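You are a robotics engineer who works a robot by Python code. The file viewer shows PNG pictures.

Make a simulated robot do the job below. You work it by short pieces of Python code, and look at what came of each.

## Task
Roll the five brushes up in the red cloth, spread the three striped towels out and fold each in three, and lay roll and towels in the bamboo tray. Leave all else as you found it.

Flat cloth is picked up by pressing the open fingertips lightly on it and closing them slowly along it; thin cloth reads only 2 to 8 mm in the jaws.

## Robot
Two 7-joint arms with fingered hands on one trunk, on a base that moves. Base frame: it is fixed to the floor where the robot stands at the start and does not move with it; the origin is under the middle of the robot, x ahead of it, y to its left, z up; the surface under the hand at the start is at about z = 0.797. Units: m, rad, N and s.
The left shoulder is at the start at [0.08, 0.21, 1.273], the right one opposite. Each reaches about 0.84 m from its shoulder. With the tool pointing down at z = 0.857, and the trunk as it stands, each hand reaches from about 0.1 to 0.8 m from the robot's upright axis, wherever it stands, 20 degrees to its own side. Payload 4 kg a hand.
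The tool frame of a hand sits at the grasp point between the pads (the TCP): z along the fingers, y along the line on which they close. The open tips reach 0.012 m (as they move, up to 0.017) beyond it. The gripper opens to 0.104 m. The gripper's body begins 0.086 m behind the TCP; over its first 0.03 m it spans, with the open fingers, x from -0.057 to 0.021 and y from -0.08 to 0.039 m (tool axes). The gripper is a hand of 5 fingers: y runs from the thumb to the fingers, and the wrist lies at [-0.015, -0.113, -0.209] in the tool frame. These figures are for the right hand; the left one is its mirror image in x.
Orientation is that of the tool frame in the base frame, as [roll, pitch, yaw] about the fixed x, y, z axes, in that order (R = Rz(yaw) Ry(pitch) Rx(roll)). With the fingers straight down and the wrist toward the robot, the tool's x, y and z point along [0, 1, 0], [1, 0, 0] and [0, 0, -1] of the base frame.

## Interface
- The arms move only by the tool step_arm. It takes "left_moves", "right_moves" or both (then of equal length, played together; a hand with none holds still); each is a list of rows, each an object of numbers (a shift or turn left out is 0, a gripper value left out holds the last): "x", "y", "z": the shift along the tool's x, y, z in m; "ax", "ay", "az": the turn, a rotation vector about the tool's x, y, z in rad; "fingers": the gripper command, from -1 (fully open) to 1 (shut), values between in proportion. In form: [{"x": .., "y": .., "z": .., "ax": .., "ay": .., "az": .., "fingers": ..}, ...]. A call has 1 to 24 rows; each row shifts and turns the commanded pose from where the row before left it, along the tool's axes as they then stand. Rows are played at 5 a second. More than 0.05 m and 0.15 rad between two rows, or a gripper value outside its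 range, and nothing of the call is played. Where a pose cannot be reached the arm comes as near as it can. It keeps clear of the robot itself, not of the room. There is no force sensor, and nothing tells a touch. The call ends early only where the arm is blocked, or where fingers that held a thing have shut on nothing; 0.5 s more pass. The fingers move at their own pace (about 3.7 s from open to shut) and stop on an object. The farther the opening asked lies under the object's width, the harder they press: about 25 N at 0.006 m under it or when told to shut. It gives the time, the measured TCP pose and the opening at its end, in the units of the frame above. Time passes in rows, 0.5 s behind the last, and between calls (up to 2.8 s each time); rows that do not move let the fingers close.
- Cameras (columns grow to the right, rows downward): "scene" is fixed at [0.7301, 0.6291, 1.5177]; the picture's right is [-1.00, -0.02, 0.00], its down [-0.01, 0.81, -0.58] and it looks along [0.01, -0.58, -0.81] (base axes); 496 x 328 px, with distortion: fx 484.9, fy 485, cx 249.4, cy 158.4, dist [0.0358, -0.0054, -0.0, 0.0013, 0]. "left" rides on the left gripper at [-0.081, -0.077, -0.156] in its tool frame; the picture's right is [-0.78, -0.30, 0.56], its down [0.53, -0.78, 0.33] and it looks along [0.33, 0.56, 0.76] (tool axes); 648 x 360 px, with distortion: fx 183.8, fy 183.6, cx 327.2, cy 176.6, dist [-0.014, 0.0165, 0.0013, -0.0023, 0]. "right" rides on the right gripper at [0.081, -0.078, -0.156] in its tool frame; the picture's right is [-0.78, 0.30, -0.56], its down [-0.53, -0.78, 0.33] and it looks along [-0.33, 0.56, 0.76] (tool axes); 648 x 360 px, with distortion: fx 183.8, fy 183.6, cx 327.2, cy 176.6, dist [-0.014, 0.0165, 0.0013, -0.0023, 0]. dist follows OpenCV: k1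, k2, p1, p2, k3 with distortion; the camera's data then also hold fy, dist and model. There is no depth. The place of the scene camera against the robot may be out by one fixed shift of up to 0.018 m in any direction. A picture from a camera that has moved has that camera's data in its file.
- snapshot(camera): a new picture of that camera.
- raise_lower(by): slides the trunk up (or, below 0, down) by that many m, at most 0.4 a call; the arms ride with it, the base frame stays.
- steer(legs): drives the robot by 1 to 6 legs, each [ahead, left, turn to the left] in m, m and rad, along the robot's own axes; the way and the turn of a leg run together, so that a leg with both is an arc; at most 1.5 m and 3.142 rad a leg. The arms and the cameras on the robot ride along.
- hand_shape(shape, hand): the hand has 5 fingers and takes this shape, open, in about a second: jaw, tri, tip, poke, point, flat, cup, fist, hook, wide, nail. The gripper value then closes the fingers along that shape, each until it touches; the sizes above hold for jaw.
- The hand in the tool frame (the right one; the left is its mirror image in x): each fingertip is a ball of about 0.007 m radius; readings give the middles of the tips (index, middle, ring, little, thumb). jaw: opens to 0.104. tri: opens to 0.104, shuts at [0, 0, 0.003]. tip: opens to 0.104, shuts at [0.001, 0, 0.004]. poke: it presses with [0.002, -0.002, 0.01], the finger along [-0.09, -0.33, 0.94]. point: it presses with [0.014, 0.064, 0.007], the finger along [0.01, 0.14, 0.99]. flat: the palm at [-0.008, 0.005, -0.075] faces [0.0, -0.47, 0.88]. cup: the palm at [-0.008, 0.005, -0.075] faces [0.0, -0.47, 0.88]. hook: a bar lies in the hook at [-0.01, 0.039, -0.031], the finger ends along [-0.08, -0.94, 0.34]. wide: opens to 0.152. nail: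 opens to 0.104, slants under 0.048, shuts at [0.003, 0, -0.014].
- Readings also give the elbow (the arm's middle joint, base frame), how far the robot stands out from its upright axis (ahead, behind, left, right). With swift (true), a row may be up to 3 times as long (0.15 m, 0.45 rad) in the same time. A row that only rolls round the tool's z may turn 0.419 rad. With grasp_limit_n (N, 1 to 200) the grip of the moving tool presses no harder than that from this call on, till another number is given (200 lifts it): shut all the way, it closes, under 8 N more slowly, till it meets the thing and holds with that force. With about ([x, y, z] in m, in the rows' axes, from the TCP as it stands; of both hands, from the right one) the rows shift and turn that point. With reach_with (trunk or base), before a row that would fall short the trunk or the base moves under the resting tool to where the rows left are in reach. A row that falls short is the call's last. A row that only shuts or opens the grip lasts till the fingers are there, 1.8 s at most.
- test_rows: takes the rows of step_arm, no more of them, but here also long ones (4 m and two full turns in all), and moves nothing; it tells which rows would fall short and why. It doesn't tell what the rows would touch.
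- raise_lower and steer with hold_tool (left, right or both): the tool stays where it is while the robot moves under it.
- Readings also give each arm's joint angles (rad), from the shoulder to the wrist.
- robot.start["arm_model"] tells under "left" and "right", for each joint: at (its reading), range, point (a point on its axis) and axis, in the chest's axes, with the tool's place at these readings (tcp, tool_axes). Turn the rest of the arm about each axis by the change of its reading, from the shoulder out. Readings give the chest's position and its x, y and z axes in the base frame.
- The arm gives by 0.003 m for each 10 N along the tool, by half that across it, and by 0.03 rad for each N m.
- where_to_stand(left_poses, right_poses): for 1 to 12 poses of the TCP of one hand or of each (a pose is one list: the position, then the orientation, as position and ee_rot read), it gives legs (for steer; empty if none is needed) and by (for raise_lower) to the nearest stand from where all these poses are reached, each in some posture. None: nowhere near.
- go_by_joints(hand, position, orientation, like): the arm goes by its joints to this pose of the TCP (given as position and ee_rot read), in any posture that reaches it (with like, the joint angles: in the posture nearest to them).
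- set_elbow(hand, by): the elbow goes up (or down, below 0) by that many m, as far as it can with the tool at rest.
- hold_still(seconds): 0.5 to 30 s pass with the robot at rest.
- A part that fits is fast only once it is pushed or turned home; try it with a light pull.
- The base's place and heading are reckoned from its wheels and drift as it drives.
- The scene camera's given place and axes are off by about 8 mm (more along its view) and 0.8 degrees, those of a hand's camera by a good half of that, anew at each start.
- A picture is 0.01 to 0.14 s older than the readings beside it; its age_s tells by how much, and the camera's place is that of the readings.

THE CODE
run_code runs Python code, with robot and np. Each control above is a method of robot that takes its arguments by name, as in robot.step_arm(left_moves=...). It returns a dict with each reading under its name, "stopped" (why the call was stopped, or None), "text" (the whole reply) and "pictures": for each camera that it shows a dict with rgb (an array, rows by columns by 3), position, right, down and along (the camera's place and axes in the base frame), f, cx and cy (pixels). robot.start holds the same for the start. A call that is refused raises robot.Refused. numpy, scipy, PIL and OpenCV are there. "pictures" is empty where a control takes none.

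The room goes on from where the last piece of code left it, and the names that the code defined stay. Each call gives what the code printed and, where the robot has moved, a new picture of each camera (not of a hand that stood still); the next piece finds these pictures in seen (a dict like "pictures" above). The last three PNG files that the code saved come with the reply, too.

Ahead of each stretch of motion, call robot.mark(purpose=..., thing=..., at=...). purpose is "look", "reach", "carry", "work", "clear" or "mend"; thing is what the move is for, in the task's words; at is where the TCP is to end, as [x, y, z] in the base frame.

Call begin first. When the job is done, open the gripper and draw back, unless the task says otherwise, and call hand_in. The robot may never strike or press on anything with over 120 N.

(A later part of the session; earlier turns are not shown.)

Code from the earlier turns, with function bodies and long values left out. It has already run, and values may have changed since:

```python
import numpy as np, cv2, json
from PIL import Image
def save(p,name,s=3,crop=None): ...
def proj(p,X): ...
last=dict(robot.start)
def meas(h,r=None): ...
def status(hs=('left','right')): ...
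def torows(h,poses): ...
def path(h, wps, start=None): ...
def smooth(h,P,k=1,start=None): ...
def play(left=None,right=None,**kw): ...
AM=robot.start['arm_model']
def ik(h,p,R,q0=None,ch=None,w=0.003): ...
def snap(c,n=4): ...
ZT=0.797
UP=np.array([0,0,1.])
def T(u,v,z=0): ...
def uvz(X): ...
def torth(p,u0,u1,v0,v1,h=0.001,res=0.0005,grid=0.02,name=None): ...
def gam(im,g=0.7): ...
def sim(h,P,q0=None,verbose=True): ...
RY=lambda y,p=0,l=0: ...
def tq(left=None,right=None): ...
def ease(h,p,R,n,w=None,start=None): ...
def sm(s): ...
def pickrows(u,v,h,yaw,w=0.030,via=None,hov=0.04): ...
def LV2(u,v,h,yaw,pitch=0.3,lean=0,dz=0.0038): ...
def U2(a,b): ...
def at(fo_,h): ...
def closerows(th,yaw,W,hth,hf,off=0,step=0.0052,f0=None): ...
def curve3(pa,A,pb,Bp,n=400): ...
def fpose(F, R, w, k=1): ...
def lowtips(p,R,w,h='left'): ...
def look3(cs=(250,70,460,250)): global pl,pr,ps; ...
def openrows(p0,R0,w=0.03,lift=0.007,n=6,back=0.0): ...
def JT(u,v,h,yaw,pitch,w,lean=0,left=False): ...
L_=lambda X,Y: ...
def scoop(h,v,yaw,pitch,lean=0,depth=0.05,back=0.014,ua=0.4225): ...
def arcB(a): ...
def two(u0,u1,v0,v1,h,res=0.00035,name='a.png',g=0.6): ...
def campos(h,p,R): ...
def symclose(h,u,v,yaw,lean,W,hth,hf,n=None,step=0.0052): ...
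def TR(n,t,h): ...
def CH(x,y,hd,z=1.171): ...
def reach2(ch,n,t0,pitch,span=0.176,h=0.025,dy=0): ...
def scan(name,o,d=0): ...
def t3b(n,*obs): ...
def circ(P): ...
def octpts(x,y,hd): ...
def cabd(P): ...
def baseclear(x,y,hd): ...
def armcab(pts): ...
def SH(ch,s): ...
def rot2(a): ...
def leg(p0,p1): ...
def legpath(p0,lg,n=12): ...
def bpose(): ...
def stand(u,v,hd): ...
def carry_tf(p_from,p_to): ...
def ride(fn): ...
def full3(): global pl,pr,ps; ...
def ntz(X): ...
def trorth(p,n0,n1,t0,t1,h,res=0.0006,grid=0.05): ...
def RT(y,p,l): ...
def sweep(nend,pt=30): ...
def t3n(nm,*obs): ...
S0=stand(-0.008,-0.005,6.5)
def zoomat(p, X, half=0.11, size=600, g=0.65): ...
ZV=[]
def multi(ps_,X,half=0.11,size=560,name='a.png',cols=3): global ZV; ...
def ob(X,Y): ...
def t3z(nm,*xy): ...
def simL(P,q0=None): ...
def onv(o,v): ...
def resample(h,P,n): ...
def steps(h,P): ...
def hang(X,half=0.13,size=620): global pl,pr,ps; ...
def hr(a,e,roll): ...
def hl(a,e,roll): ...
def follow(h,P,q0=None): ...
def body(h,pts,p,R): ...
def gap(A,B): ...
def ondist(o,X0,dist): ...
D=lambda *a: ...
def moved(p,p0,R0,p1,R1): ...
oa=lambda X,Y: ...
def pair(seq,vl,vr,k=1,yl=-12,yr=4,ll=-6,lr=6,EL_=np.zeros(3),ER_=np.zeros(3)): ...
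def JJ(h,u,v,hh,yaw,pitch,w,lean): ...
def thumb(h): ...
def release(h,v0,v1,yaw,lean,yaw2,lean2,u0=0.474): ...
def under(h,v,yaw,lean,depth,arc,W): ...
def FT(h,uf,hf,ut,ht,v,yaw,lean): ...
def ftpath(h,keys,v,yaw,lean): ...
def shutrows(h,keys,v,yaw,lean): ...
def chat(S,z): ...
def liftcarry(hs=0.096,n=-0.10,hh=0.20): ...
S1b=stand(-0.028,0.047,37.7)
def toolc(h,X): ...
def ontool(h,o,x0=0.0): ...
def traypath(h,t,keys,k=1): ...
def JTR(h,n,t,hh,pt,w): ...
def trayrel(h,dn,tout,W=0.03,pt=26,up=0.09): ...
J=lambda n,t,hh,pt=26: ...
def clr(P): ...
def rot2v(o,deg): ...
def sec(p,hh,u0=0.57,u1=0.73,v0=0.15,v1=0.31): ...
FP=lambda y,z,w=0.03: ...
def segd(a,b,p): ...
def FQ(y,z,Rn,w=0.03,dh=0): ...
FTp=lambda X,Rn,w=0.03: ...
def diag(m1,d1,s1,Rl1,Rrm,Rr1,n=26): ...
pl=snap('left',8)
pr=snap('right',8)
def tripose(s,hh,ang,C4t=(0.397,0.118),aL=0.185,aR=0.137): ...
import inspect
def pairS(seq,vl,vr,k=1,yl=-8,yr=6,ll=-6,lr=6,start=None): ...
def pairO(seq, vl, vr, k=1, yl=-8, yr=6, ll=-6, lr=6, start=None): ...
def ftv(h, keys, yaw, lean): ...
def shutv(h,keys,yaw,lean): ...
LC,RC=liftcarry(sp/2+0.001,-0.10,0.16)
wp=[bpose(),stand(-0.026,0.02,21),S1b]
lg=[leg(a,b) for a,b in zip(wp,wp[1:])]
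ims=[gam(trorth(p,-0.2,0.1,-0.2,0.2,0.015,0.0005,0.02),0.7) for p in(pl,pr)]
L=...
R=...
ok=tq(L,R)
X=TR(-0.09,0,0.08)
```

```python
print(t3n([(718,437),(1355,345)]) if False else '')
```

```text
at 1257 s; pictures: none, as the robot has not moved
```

```python
t3n('A left',ob(718,437),ob(1355,345));t3n('A right',ob(1127,293),ob(1793,372));t3n('teal stripe L',ob(725,451),ob(1378,367));t3n('teal stripe R',ob(1075,343),ob(1743,410));t3n('teal far R',ob(1032,313),ob(1722,362));t3n('F2 R',ob(1110,360),ob(1760,440))
```

```text
A left [-0.109  0.118  0.045] [0.9 0.9]
A right [-0.101 -0.126  0.069] [1. 1.]
teal stripe L [-0.083  0.13  -0.002] [0.1 0.1]
teal stripe R [-0.075 -0.123  0.004] [1.9 1.9]
teal far R [-0.023 -0.117 -0.006] [1.8 1.8]
F2 R [-0.109 -0.124  0.019] [2.4 2.4]
at 1257 s; pictures: none, as the robot has not moved
```

```python
for pt in(42,50,58):
    for n in(-0.06,-0.045,-0.03,-0.015):
        a=robot.test_rows(left_moves=torows('left',[(TR(n,0.095,0.135),RT(-6,pt,-6),None)]))['text'].startswith('every')
        b=robot.test_rows(right_moves=torows('right',[(TR(n,-0.094,0.115),RT(6,pt,4),None)]))['text'].startswith('every')
        print(pt,n,a,b)
```

```text
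42 -0.06 True True
42 -0.045 True True
42 -0.03 True True
42 -0.015 True True
50 -0.06 True True
50 -0.045 True True
50 -0.03 True True
50 -0.015 True True
58 -0.06 True True
58 -0.045 True True
58 -0.03 True True
58 -0.015 True True
at 1263 s; pictures: scene
```

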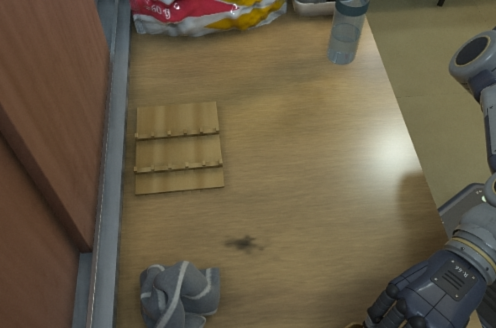

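```python
L=traypath('left',0.095,[(-0.06,0.160,43,2),(-0.024,0.158,45,3),(-0.020,0.146,45,2),(-0.036,0.127,43,2),(-0.060,0.103,40,2),(-0.085,0.080,36,2),(-0.106,0.060,31,2),(-0.121,0.046,26,3)])
R=traypath('right',-0.094,[(-0.062,0.150,43,2),(-0.030,0.137,45,3),(-0.027,0.123,45,2),(-0.042,0.105,43,2),(-0.063,0.088,40,2),(-0.086,0.072,36,2),(-0.106,0.058,31,2),(-0.121,0.046,26,3)])
ok=tq(L,R);print(ok,steps('left',L),steps('right',R));simL(L);assert ok[0]
robot.mark(purpose='carry',thing='folded beige striped towel',at=list(map(float,L[-1][0])))
play(left=L,right=R,grasp_limit_n=18);status()
hang(TR(-0.09,0,0.03),half=0.17)
ims=[gam(trorth(p,-0.2,0.1,-0.2,0.2,0.025,0.0005,0.02),0.7) for p in(pl,pr)]
Image.fromarray(np.hstack(ims)).save('b.png')
```

```text
(True, 'every row is in reach') (0.021, 0.044) (0.02, 0.044)
L err 0.0001 cab 0.024 margin 0.45 elbow [0.08 0.38 0.14] [ 0.12  0.74 -0.11  0.91  0.56 -0.61 -0.45]
left p [0.448  0.6394 0.8412] err mm [-1.2 -1.  -1.8] rot [0.5 0.  0.1] open 0.0 elbow [0.025, 0.397, 0.938] q [0.162, 0.735, -0.194, 0.925, 0.571, -0.613, -0.394]
right p [0.5524 0.4868 0.8397] err mm [-2.5  3.1 -3.3] rot [-0.2  0.6  0.2] open 0.0 elbow [0.337, 0.048, 0.963] q [-0.007, 0.841, -0.782, 0.89, -0.204, -0.648, 0.956]
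t 1270.5 stopped None chest [-0.0293, 0.045, 1.1733]
at 1272 s; pictures: scene, right, left, a.png, b.png
```

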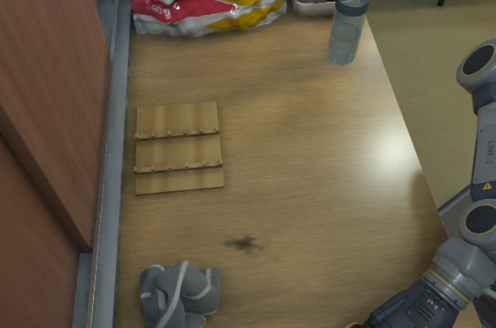

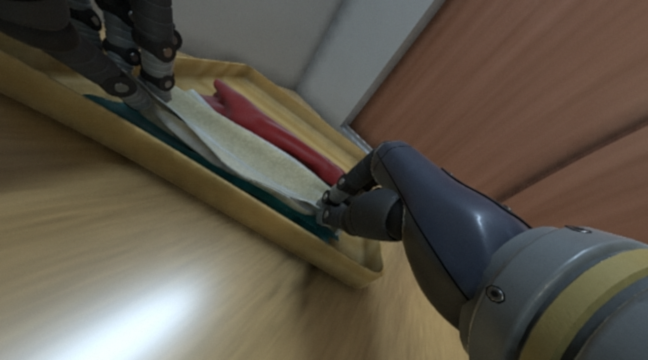

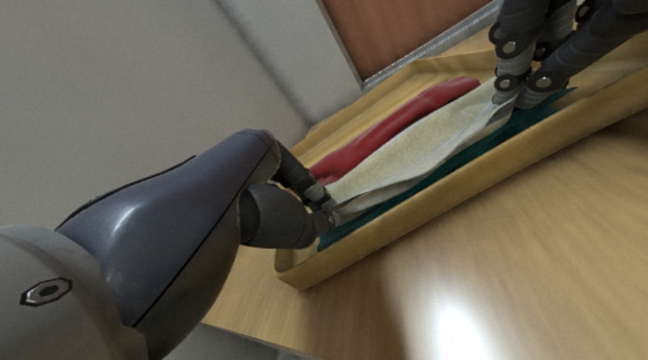

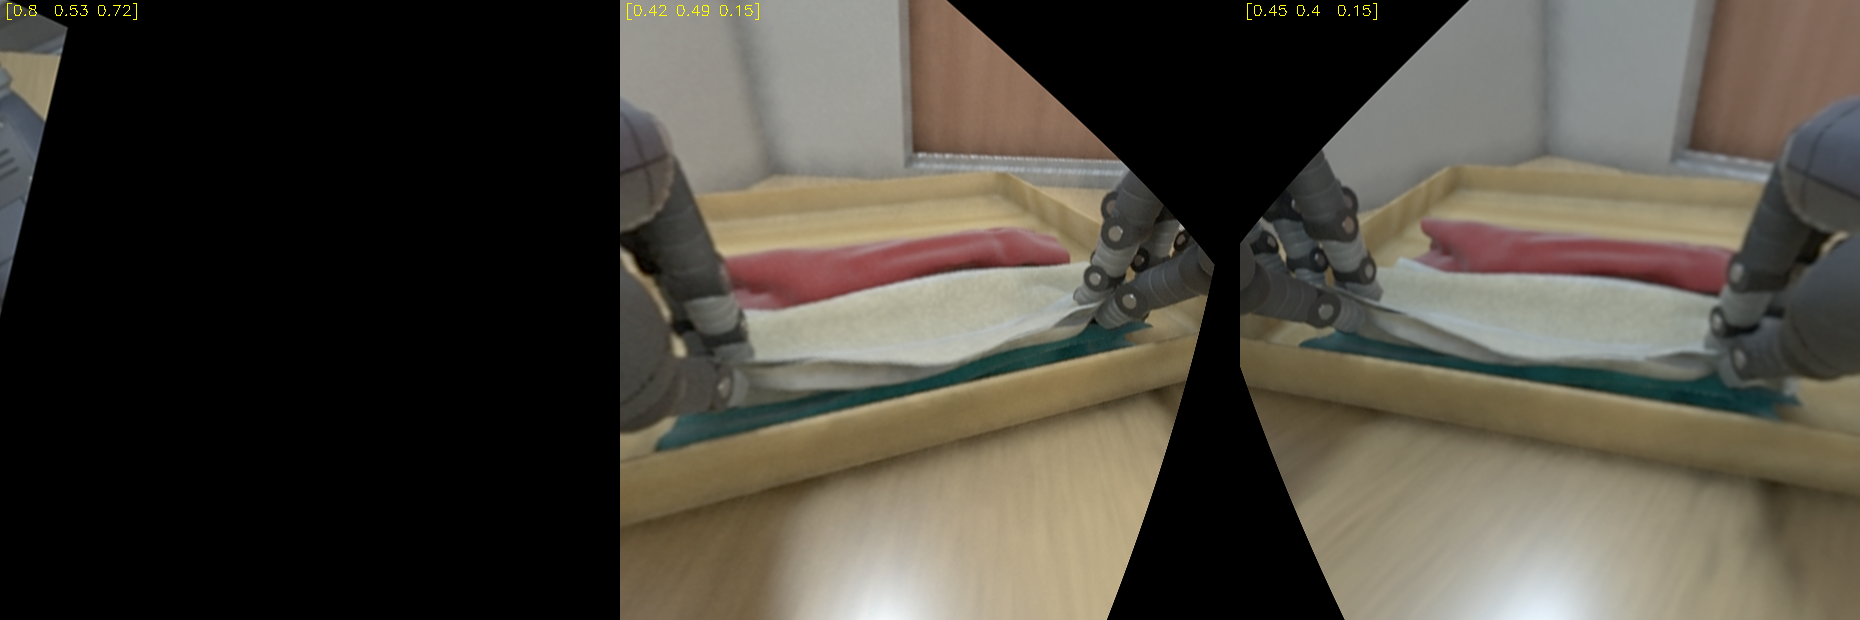

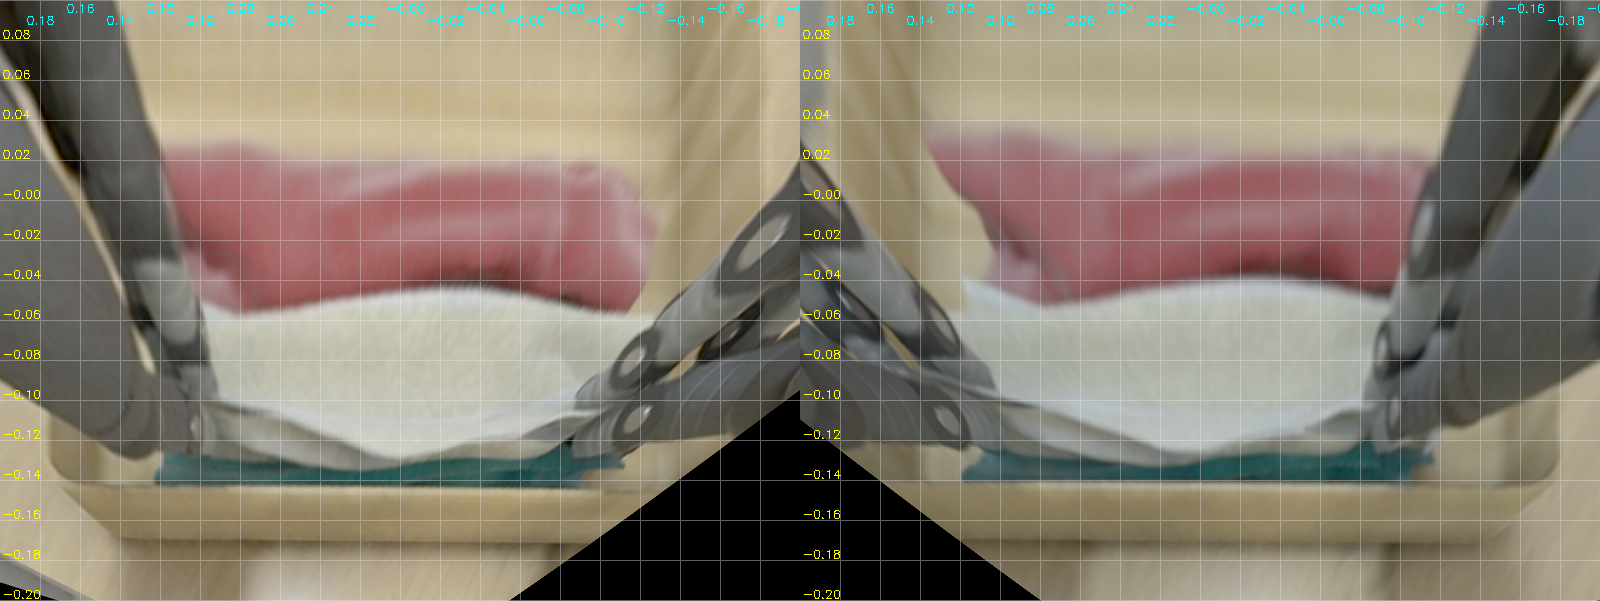

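```python
L=trayrel('left',0,0.140,up=0.08);R=trayrel('right',0,-0.142,up=0.08)
ok=tq(L,R);print(ok,steps('left',L),steps('right',R));simL(L);assert ok[0]
robot.mark(purpose='clear',thing='folded beige striped towel',at=list(map(float,L[-1][0])))
play(left=L,right=R,grasp_limit_n=18);status()
hang(TR(-0.09,0,0.03),half=0.17)
ims=[gam(trorth(p,-0.2,0.1,-0.2,0.2,0.022,0.0005,0.02),0.7) for p in(pl,pr)]
Image.fromarray(np.hstack(ims)).save('b.png')
```

```text
left thumb -0.127 0.095 0.04
right thumb -0.127 -0.094 0.04
(True, 'every row is in reach') (0.02, 0.023) (0.02, 0.023)
L err 0.0000 cab 0.000 margin 0.76 elbow [0.08 0.42 0.17] [ 0.23  0.87 -0.2   1.03  0.51 -0.91 -0.28]
left p [0.4272 0.6611 0.9262] err mm [-0.9 -0.3 -2. ] rot [ 0.5 -0.4 -0.1] open 0.0303 elbow [0.032, 0.43, 0.965] q [0.243, 0.869, -0.227, 1.042, 0.52, -0.915, -0.257]
right p [0.5661 0.4553 0.9256] err mm [-1.9  1.3 -2.6] rot [-0.3  0.6 -0.3] open 0.0291 elbow [0.368, 0.034, 0.984] q [0.124, 0.939, -0.789, 1.121, 0.099, -0.916, 0.691]
t 1277.6 stopped None chest [-0.0293, 0.0449, 1.173]
at 1278 s; pictures: scene, right, left, a.png, b.png
```

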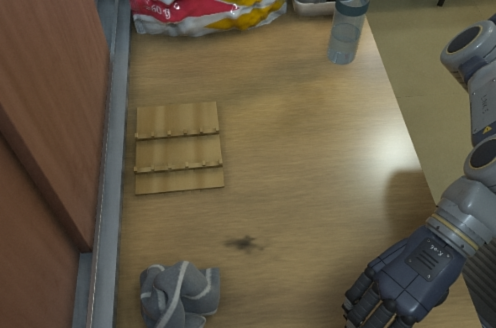

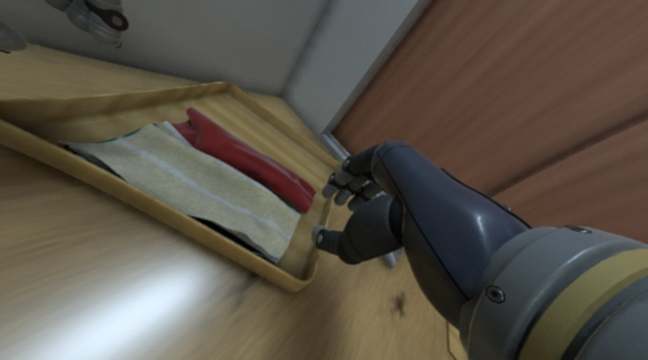

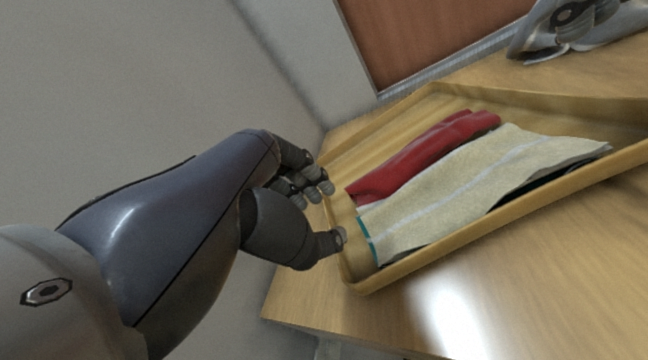

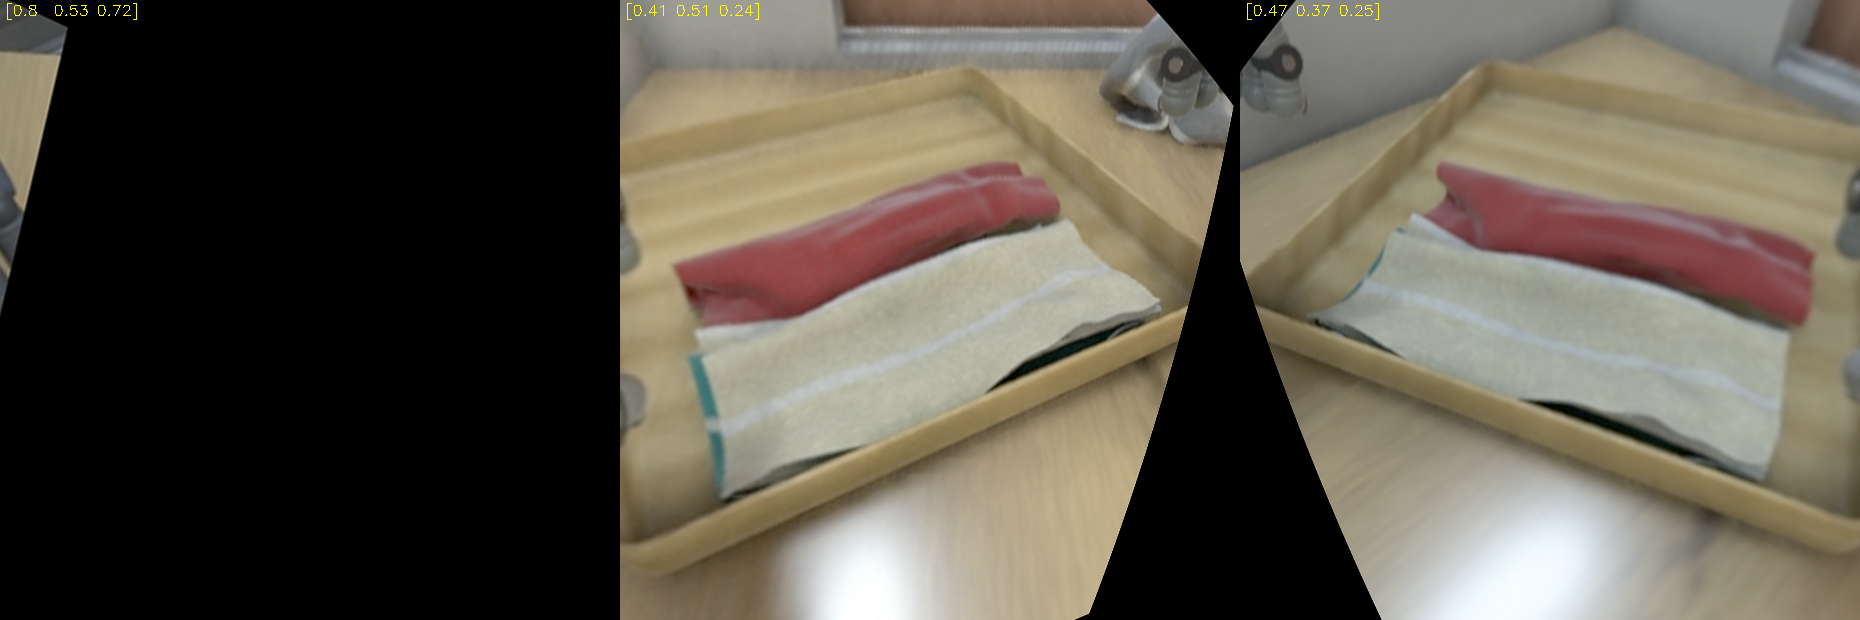

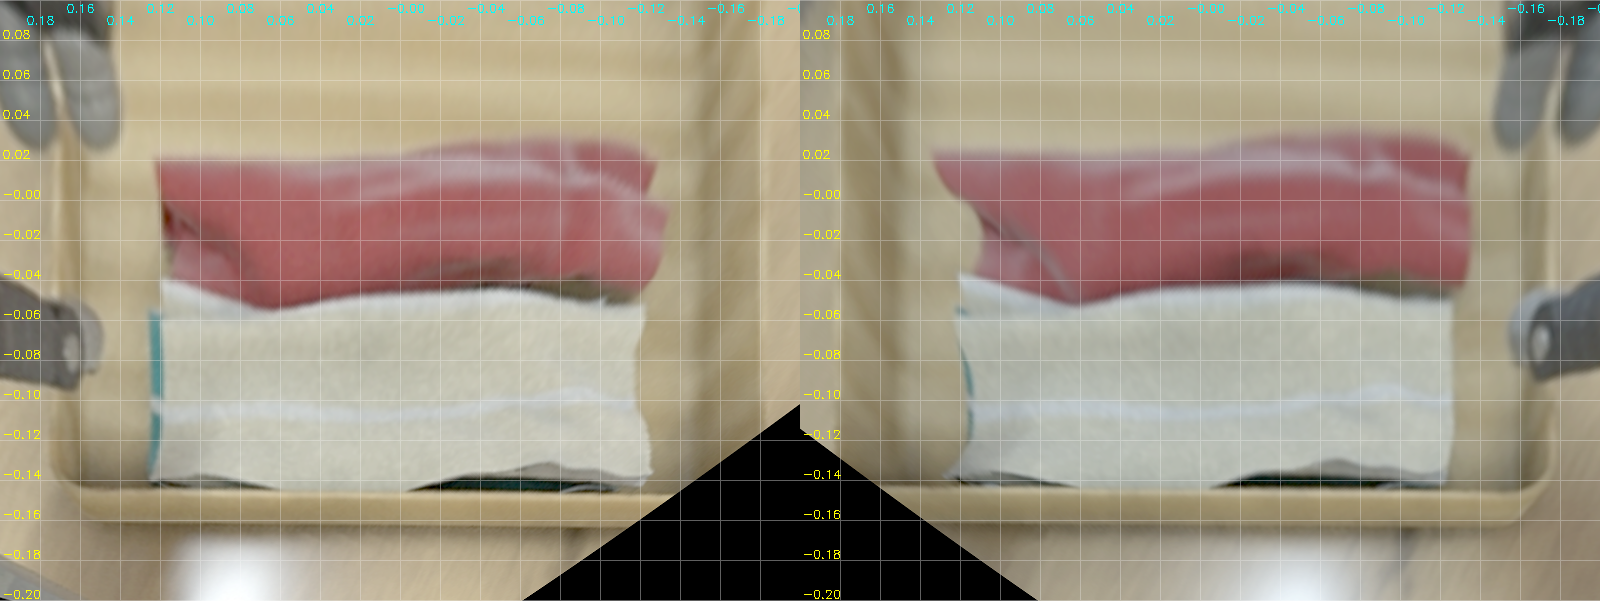

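```python
ps=snap('scene',6);pl=snap('left',4);pr=snap('right',4)
multi([ps,pl,pr],T(0.87,0.28,0.03),half=0.11,size=620,cols=3)
save(gam(ps['rgb'],0.7),'b.png',9,(120,240,240,328))
```

```text
at 1278 s; pictures: a.png, b.png
```

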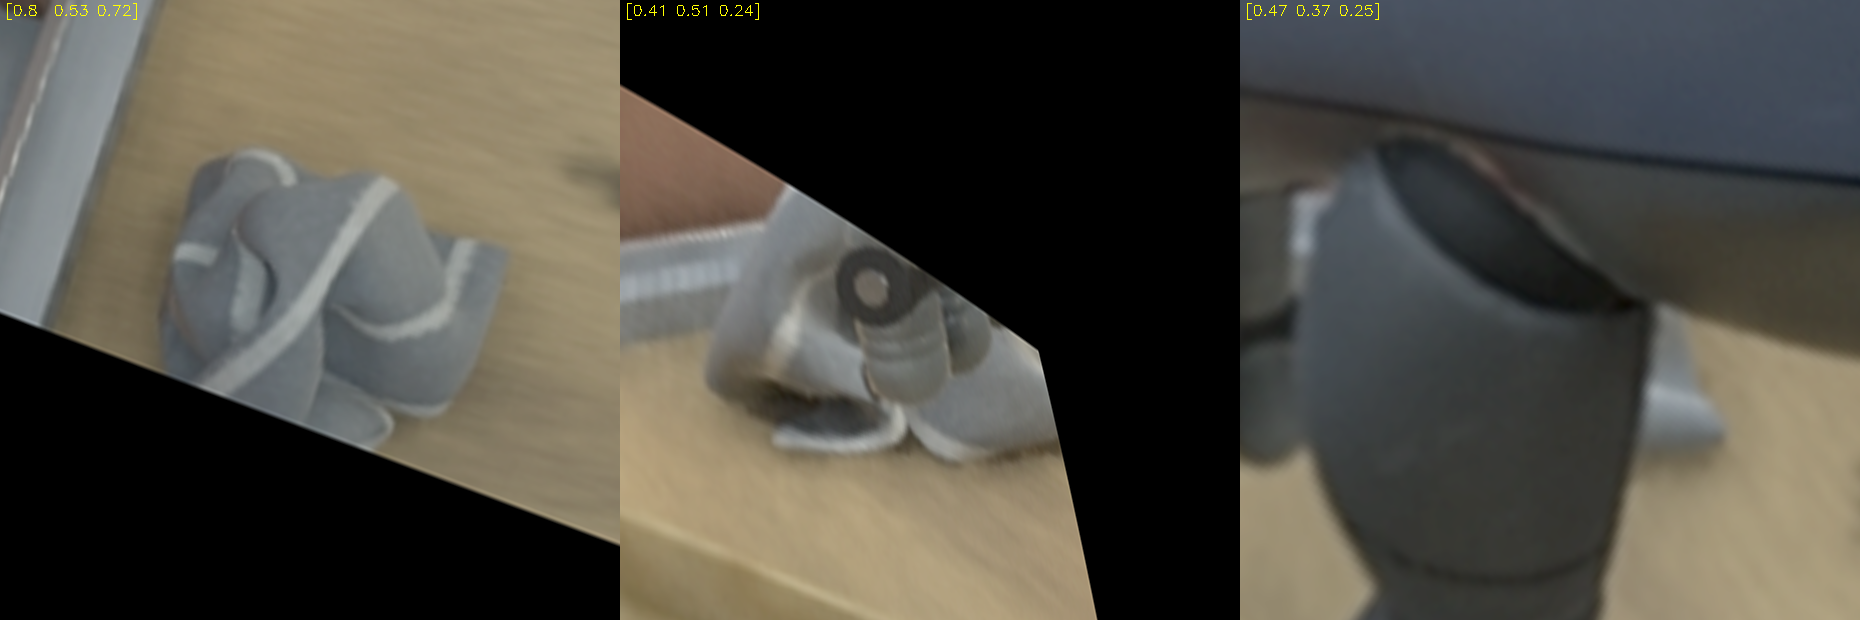

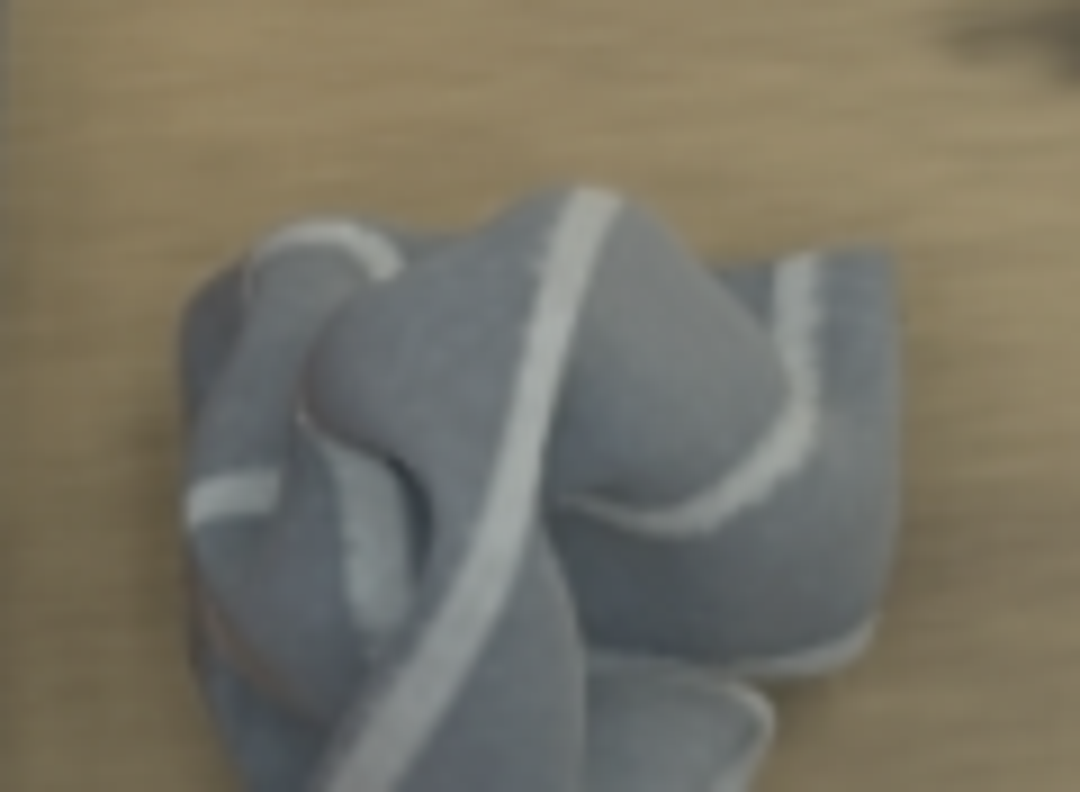

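```python
R=ease('right',T(0.765,0.235,0.165),RY(18,38,0),11,w=0.046)
L=smooth('left',path('left',[(TR(-0.16,0.085,0.17),RT(-8,24,-6),0.046,5),(TR(-0.19,0.04,0.21),RT(-10,26,-6),0.046,6)]),1)
ok=tq(L,R);print(ok,steps('left',L),steps('right',R));simL(L[3:]);sim('right',R)
print([round(np.linalg.norm(a[0]-b[0]),3) for a,b in zip(L,R)])
```

```text
(True, 'every row is in reach') (0.013, 0.01) (0.024, 0.047)
L err 0.0000 cab 0.012 margin 0.88 elbow [0.08 0.4  0.15] [ 0.17  0.78 -0.26  1.48  0.41 -1.13 -0.05]
err 0.0000 bottle 0.135 margin 1.06 elbow_h 0.17 q [ 0.38  0.89 -0.73  1.1  -0.26 -0.71  0.83]
[np.float64(0.254), np.float64(0.263), np.float64(0.276), np.float64(0.291), np.float64(0.308), np.float64(0.326), np.float64(0.344), np.float64(0.36), np.float64(0.375), np.float64(0.386), np.float64(0.393)]
at 1278 s; pictures: scene
```

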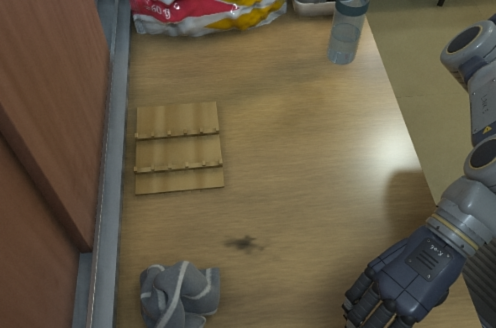

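```python
L=smooth('left',path('left',[(TR(-0.155,0.07,0.17),RT(-8,24,-6),0.046,5),(TR(-0.18,0.01,0.21),RT(-10,26,-6),0.046,6)]),1)
ok=tq(L,R);print(ok,steps('left',L));simL(L[4:]);assert ok[0]
robot.mark(purpose='reach',thing='grey striped towel',at=list(map(float,R[-1][0])))
play(left=L,right=R,grasp_limit_n=18);status()
ps=snap('scene',4);pl=snap('left',3);pr=snap('right',4)
multi([ps,pl,pr],T(0.87,0.28,0.04),half=0.11,size=620,cols=3)
```

```text
(True, 'every row is in reach') (0.014, 0.01)
L err 0.0000 cab 0.022 margin 0.91 elbow [0.09 0.39 0.15] [ 0.1   0.8  -0.28  1.43  0.35 -1.1   0.02]
left p [0.4471 0.5368 1.0048] err mm [-0.7 -0.1 -2.2] rot [ 0.3 -0.1  0.1] open 0.045 elbow [0.042, 0.4, 0.949] q [0.105, 0.798, -0.274, 1.445, 0.347, -1.11, 0.01]
right p [0.7319 0.322  0.9569] err mm [-1.6  1.9 -5.1] rot [0.2 0.7 0.1] open 0.0441 elbow [0.377, -0.026, 0.97] q [0.384, 0.88, -0.735, 1.107, -0.253, -0.7, 0.833]
t 1280.8 stopped None chest [-0.0289, 0.0443, 1.1725]
at 1281 s; pictures: scene, right, left, a.png
```

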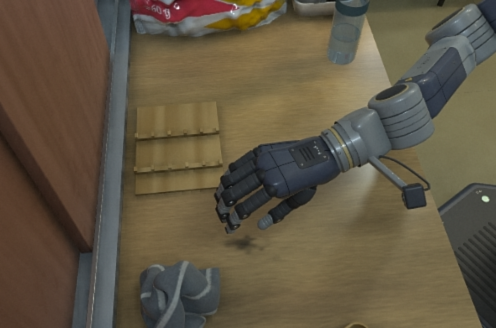

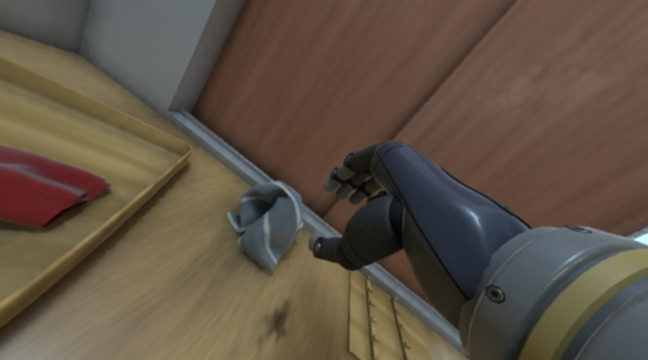

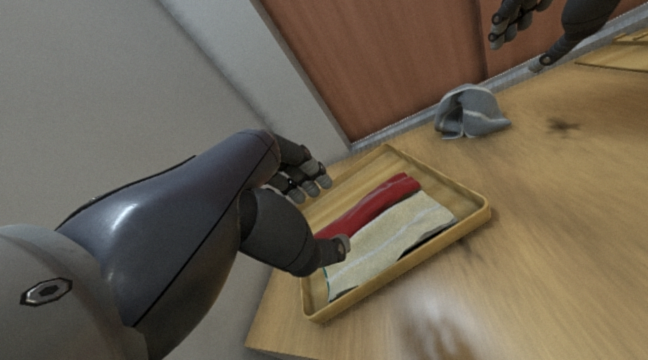

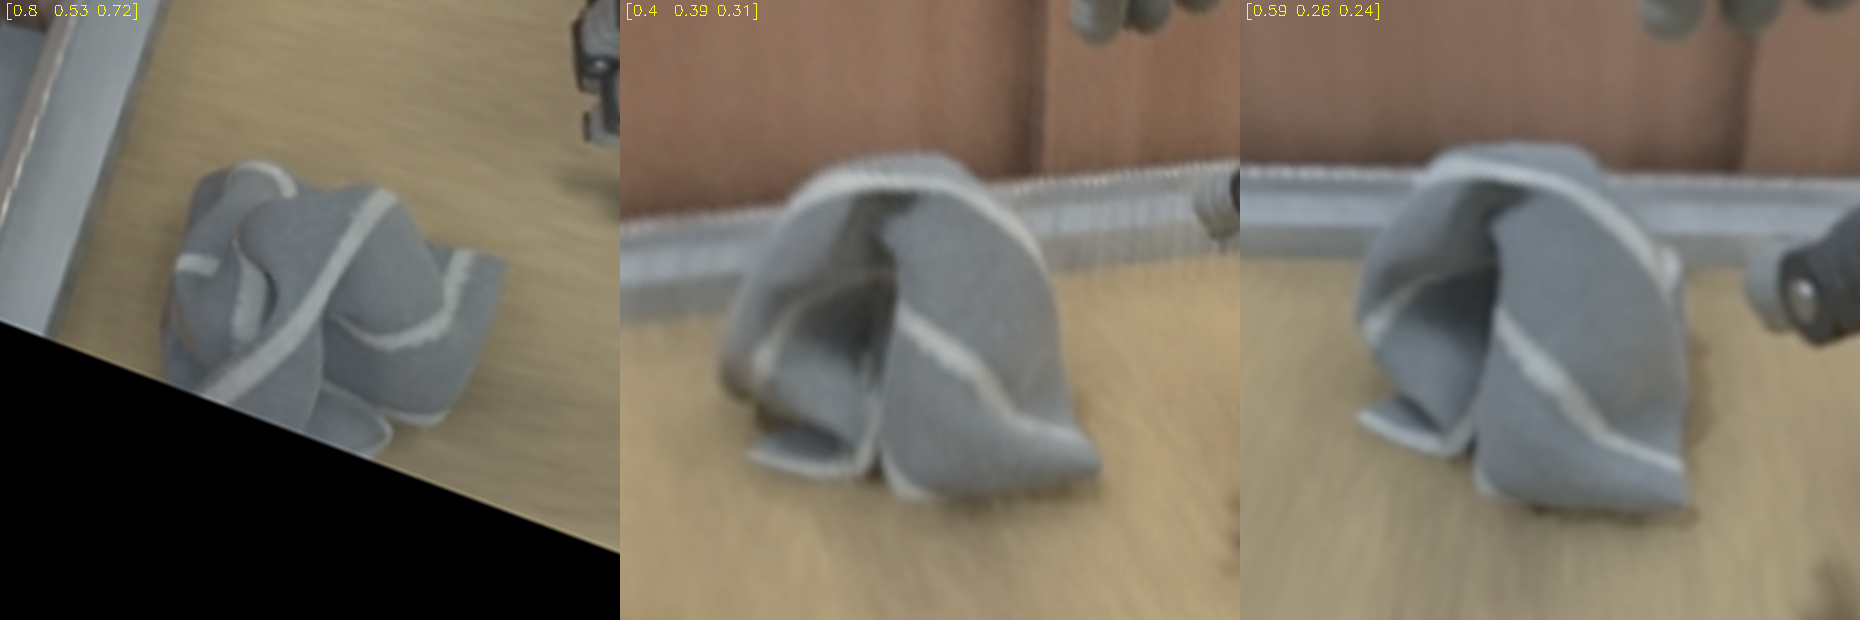

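```python
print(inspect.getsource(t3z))
t3z('hem end',ob(750,455),ob(1360,415));t3z('hem bend',ob(862,468),ob(1456,449),ob(388,435));t3z('fold tip',ob(1100,468),ob(1686,503),ob(507,262));t3z('cave top',ob(915,197),ob(1530,190));t3z('stripe end',ob(900,315),ob(1498,315));
multi([pl,pr],T(0.86,0.33,0.015),half=0.05,size=800,cols=2,name='b.png')
```

```text
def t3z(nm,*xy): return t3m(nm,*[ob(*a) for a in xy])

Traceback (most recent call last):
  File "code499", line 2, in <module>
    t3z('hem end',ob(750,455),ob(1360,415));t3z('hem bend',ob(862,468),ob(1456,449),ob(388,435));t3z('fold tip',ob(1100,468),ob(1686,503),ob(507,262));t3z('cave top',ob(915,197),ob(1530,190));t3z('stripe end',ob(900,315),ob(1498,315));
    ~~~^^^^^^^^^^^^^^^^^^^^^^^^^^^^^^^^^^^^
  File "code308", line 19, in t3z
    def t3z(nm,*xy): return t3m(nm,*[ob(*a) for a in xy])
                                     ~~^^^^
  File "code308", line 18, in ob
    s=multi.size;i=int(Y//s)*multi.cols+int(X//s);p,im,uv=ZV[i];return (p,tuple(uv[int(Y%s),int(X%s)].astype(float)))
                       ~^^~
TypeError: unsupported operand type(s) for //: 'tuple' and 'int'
at 1281 s; pictures: none, as the robot has not moved
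```

```python
t3z('hem end',(750,455),(1360,415));t3z('hem bend',(862,468),(1456,449),(388,435));t3z('fold tip',(1100,468),(1686,503),(507,262));t3z('cave top',(915,197),(1530,190));t3z('stripe end',(900,315),(1498,315));t3z('stripe end 3',(900,315),(1498,315),(335,315))
multi([pl,pr],T(0.86,0.33,0.015),half=0.05,size=800,cols=2,name='b.png')
```

```text
hem end [0.854 0.349 0.   ] [0.8 0.8]
hem bend [0.833 0.31  0.005] [3.4 1.1 3.4]
fold tip [0.808 0.233 0.009] [3.3 1.1 2.8]
cave top [0.867 0.286 0.087] [1.4 1.4]
stripe end [0.848 0.296 0.052] [0.3 0.3]
stripe end 3 [0.858 0.291 0.048] [2.8 5.8 8.5]
at 1281 s; pictures: b.png
```

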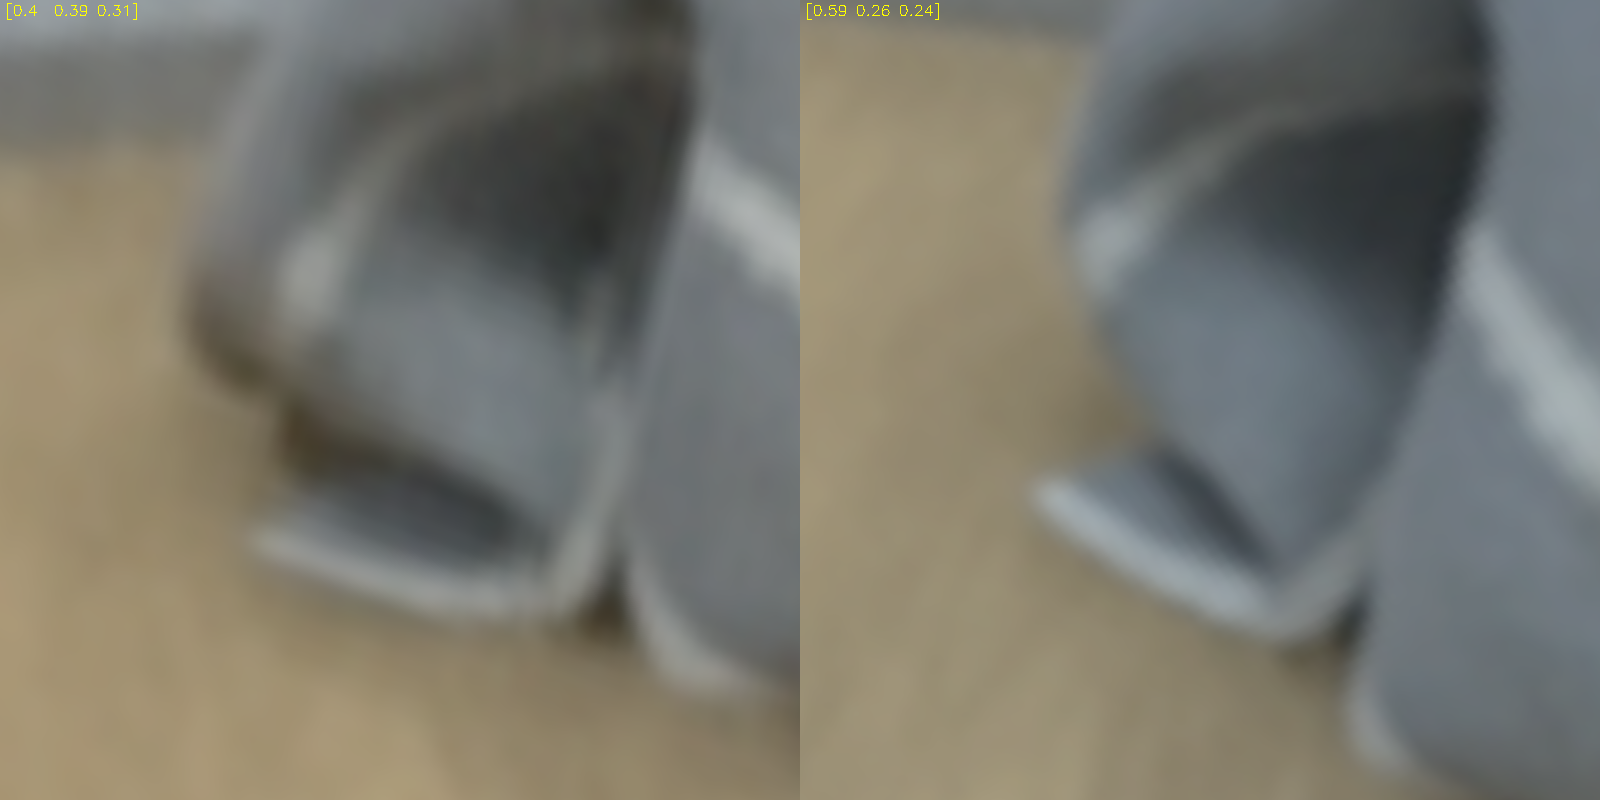

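```python
Rg=RY(18,42,0);G=T(0.870,0.287,0.084)
R=smooth('right',path('right',[(G-Rg[:,2]*0.05,Rg,0.046,4),(G-Rg[:,2]*0.015,Rg,0.046,2),(G,Rg,0.046,2)]),1)
print(tq(None,R),steps('right',R));sim('right',R)
```

```text
(False, 'right hand would fall short: row 6, 7, 8 (row 6: joint 4 at its end (1 is at the shoulder); short by 0.014 m and 0.0 rad; the last pose is in reach with the trunk moved by -0.1 m; with reach_with the robot looks for a pl') (0.024, 0.017)
err 0.0264 bottle 0.141 margin 0.03 elbow_h 0.18 q [ 0.06  1.21 -0.97  0.06 -1.13 -0.26  2.15]
at 1281 s; pictures: scene
```

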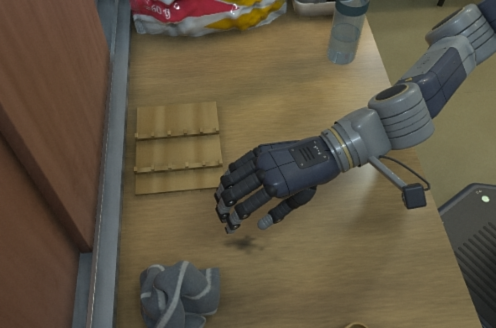

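```python
for y in(20,27,33):
    o=[]
    for pt in(25,32,40,48,56):
        q,e,er,pts=ik('right',T(0.866,0.285,0.086),RY(y,pt,0),np.array(last['right_joint angles']))
        o.append((pt,round(e,3),round(q[3],2)))
    print(y,o)
print(uvz(np.r_[bpose()[:2],0]), AM['right']['range'])
for S in[stand(-0.028,0.047,37.7),stand(-0.01,0.04,34),stand(0,0.03,28),stand(0.0,0.02,21),stand(0.01,0.0,6.5),stand(0.02,0.0,6.5)]: print(S.round(3),baseclear(*S))
```

```text
20 [(25, np.float64(0.032), np.float64(0.06)), (32, np.float64(0.025), np.float64(0.06)), (40, np.float64(0.021), np.float64(0.06)), (48, np.float64(0.022), np.float64(0.06)), (56, np.float64(0.029), np.float64(0.06))]
27 [(25, np.float64(0.032), np.float64(0.06)), (32, np.float64(0.025), np.float64(0.06)), (40, np.float64(0.021), np.float64(0.06)), (48, np.float64(0.022), np.float64(0.06)), (56, np.float64(0.029), np.float64(0.07))]
33 [(25, np.float64(0.034), np.float64(0.06)), (32, np.float64(0.027), np.float64(0.06)), (40, np.float64(0.023), np.float64(0.06)), (48, np.float64(0.025), np.float64(0.06)), (56, np.float64(0.031), np.float64(0.06))]
[-0.0272  0.0494 -0.797 ] [[-1.8675, 1.8675], [-1.15192, 2.16421], [-2.56563, 2.56563], [0.03491, 2.56563], [-2.86234, 2.86234], [-2.00713, 2.00713], [-3.00197, 3.00197]]
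[-0.033  0.044  0.658] (np.float64(0.02189756083190464), np.float64(0.20350540192689198))
[-0.014  0.039  0.593] (np.float64(0.011871436065868074), np.float64(0.21038172924550297))
[-0.003  0.03   0.489] (np.float64(0.01090093303879916), np.float64(0.22018186115042543))
[-0.002  0.02   0.367] (np.float64(0.017511683985141774), np.float64(0.2299497491572608))
[0.01  0.001 0.113] (np.float64(0.023133812866232173), np.float64(0.24947260703238738))
[0.02  0.002 0.113] (np.float64(0.015222545195971271), np.float64(0.24947260703238738))
at 1281 s; pictures: none, as the robot has not moved
```

```python
for dz in(0.06,0.08,0.10,0.12):
    o=[]
    for pt in(42,48,54):
        q,e,er,pts=ik('right',T(0.868,0.286,0.085+dz),RY(23,pt,0),np.array(last['right_joint angles']))
        o.append((pt,round(float(e),3),round(float(q[3]),2),round(float(pts[3][2]-ZT-dz),3)))
    print(dz,o)
```

```text
0.06 [(42, 0.005, 0.06, 0.226), (48, 0.005, 0.06, 0.225), (54, 0.008, 0.06, 0.218)]
0.08 [(42, 0.001, 0.09, 0.208), (48, 0.001, 0.13, 0.206), (54, 0.002, 0.06, 0.206)]
0.1 [(42, 0.0, 0.17, 0.185), (48, 0.001, 0.22, 0.177), (54, 0.001, 0.19, 0.185)]
0.12 [(42, 0.0, 0.24, 0.167), (48, 0.001, 0.29, 0.15), (54, 0.001, 0.28, 0.161)]
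at 1281 s; pictures: none, as the robot has not moved
```

```python
for G_ in[(0.842,0.258,0.058),(0.838,0.255,0.055),(0.845,0.25,0.065)]:
  for dz in(0,0.04):
    q,e,er,pts=ik('right',T(G_[0],G_[1],G_[2]+dz),RY(23,44,0),np.array(last['right_joint angles']));print(G_,dz,round(float(e),4),q.round(2))
multi([ps,pl,pr],T(0.85,0.265,0.05),half=0.07,size=620,cols=3)
im=np.array(Image.open('a.png'))
Rg=RY(23,44,0);G=T(0.840,0.256,0.057)
for i,(p,_,uv) in enumerate(ZV):
    for X,c in[(G,(255,0,0)),(G+Rg@np.array([0,-0.031,0.003]),(0,255,0)),(G+Rg@np.array([0.006,0.031,0.003]),(0,0,255)),(G+Rg@np.array([-0.011,0.031,0.003]),(0,0,255))]:
        a=proj(p,X);d=np.linalg.norm(uv-a,axis=2);r,cc=np.unravel_index(np.nanargmin(d),d.shape);cv2.circle(im,(int(cc)+620*i,int(r)),6,c,2)
Image.fromarray(im).save('a.png')
```

```text
(0.842, 0.258, 0.058) 0 0.0014 [ 0.14  1.15 -1.51  0.11 -1.21 -0.29  2.7 ]
(0.842, 0.258, 0.058) 0.04 0.0006 [ 0.23  1.09 -0.89  0.37 -1.1  -0.22  1.93]
(0.838, 0.255, 0.055) 0 0.001 [ 0.18  1.13 -1.42  0.18 -1.22 -0.3   2.6 ]
(0.838, 0.255, 0.055) 0.04 0.0005 [ 0.24  1.06 -0.83  0.41 -1.09 -0.22  1.85]
(0.845, 0.25, 0.065) 0 0.0011 [ 0.2   1.14 -1.4   0.19 -1.23 -0.28  2.59]
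(0.845, 0.25, 0.065) 0.04 0.0006 [ 0.24  1.06 -0.71  0.41 -1.07 -0.18  1.72]
at 1281 s; pictures: a.png
```

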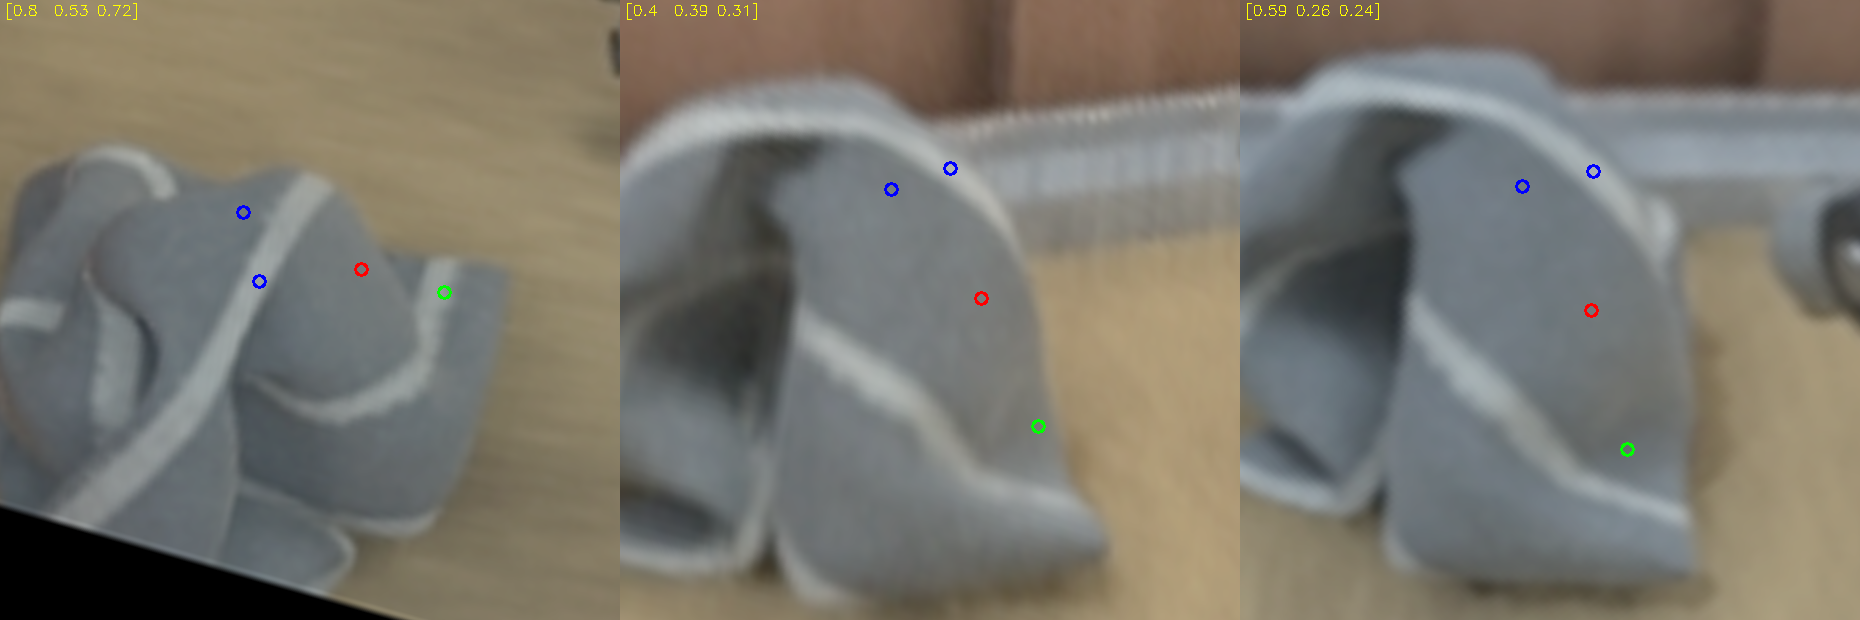

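```python
yw=23;dv=np.tan(np.radians(yw))
def GP(ut,ht,pt,w,vt=0.250): return JJ('right',ut,vt+(ut-0.797)*dv,ht,yw,pt,w,3)
keys=[(0.785,0.045,36,0.048),(0.793,0.02,34,0.048),(0.797,0.010,32,0.048)]
for k in keys+[(0.800,0.009,28,0.03),(0.803,0.009,26,0.012),(0.804,0.009,26,0.0)]:
    p,Q=GP(*k);q,e,er,pts=ik('right',p+UP*0.06,Q,np.array(last['right_joint angles']));print(k,uvz(p).round(3),'fing',uvz(p+Q@np.array([0,k[3]/2+0.007,0.003])).round(3),round(float(e),4),q.round(2))
torth(ps,0.76,0.96,0.18,0.36,h=0.01,res=0.00025,grid=0.02,name='a.png');None
```

```text
(0.785, 0.045, 36, 0.048) [0.808 0.256 0.067] fing [0.833 0.266 0.083] 0.0 [ 0.34  1.03 -0.78  0.73 -0.02 -0.4   0.74]
(0.793, 0.02, 34, 0.048) [0.817 0.259 0.041] fing [0.842 0.27  0.056] 0.0001 [ 0.29  1.06 -0.77  0.57  0.01 -0.33  0.74]
(0.797, 0.01, 32, 0.048) [0.822 0.261 0.03 ] fing [0.847 0.272 0.044] 0.0001 [ 0.25  1.1  -0.76  0.48  0.08 -0.31  0.67]
(0.8, 0.009, 28, 0.03) [0.818 0.26  0.023] fing [0.838 0.268 0.031] 0.0001 [ 0.23  1.12 -0.72  0.44  0.22 -0.36  0.51]
(0.803, 0.009, 26, 0.012) [0.814 0.258 0.019] fing [0.826 0.263 0.022] 0.0001 [ 0.23  1.12 -0.69  0.45  0.25 -0.4   0.46]
(0.804, 0.009, 26, 0.0) [0.811 0.257 0.016] fing [0.817 0.26  0.016] 0.0001 [ 0.24  1.1  -0.71  0.48  0.24 -0.41  0.48]
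at 1281 s; pictures: a.png
```

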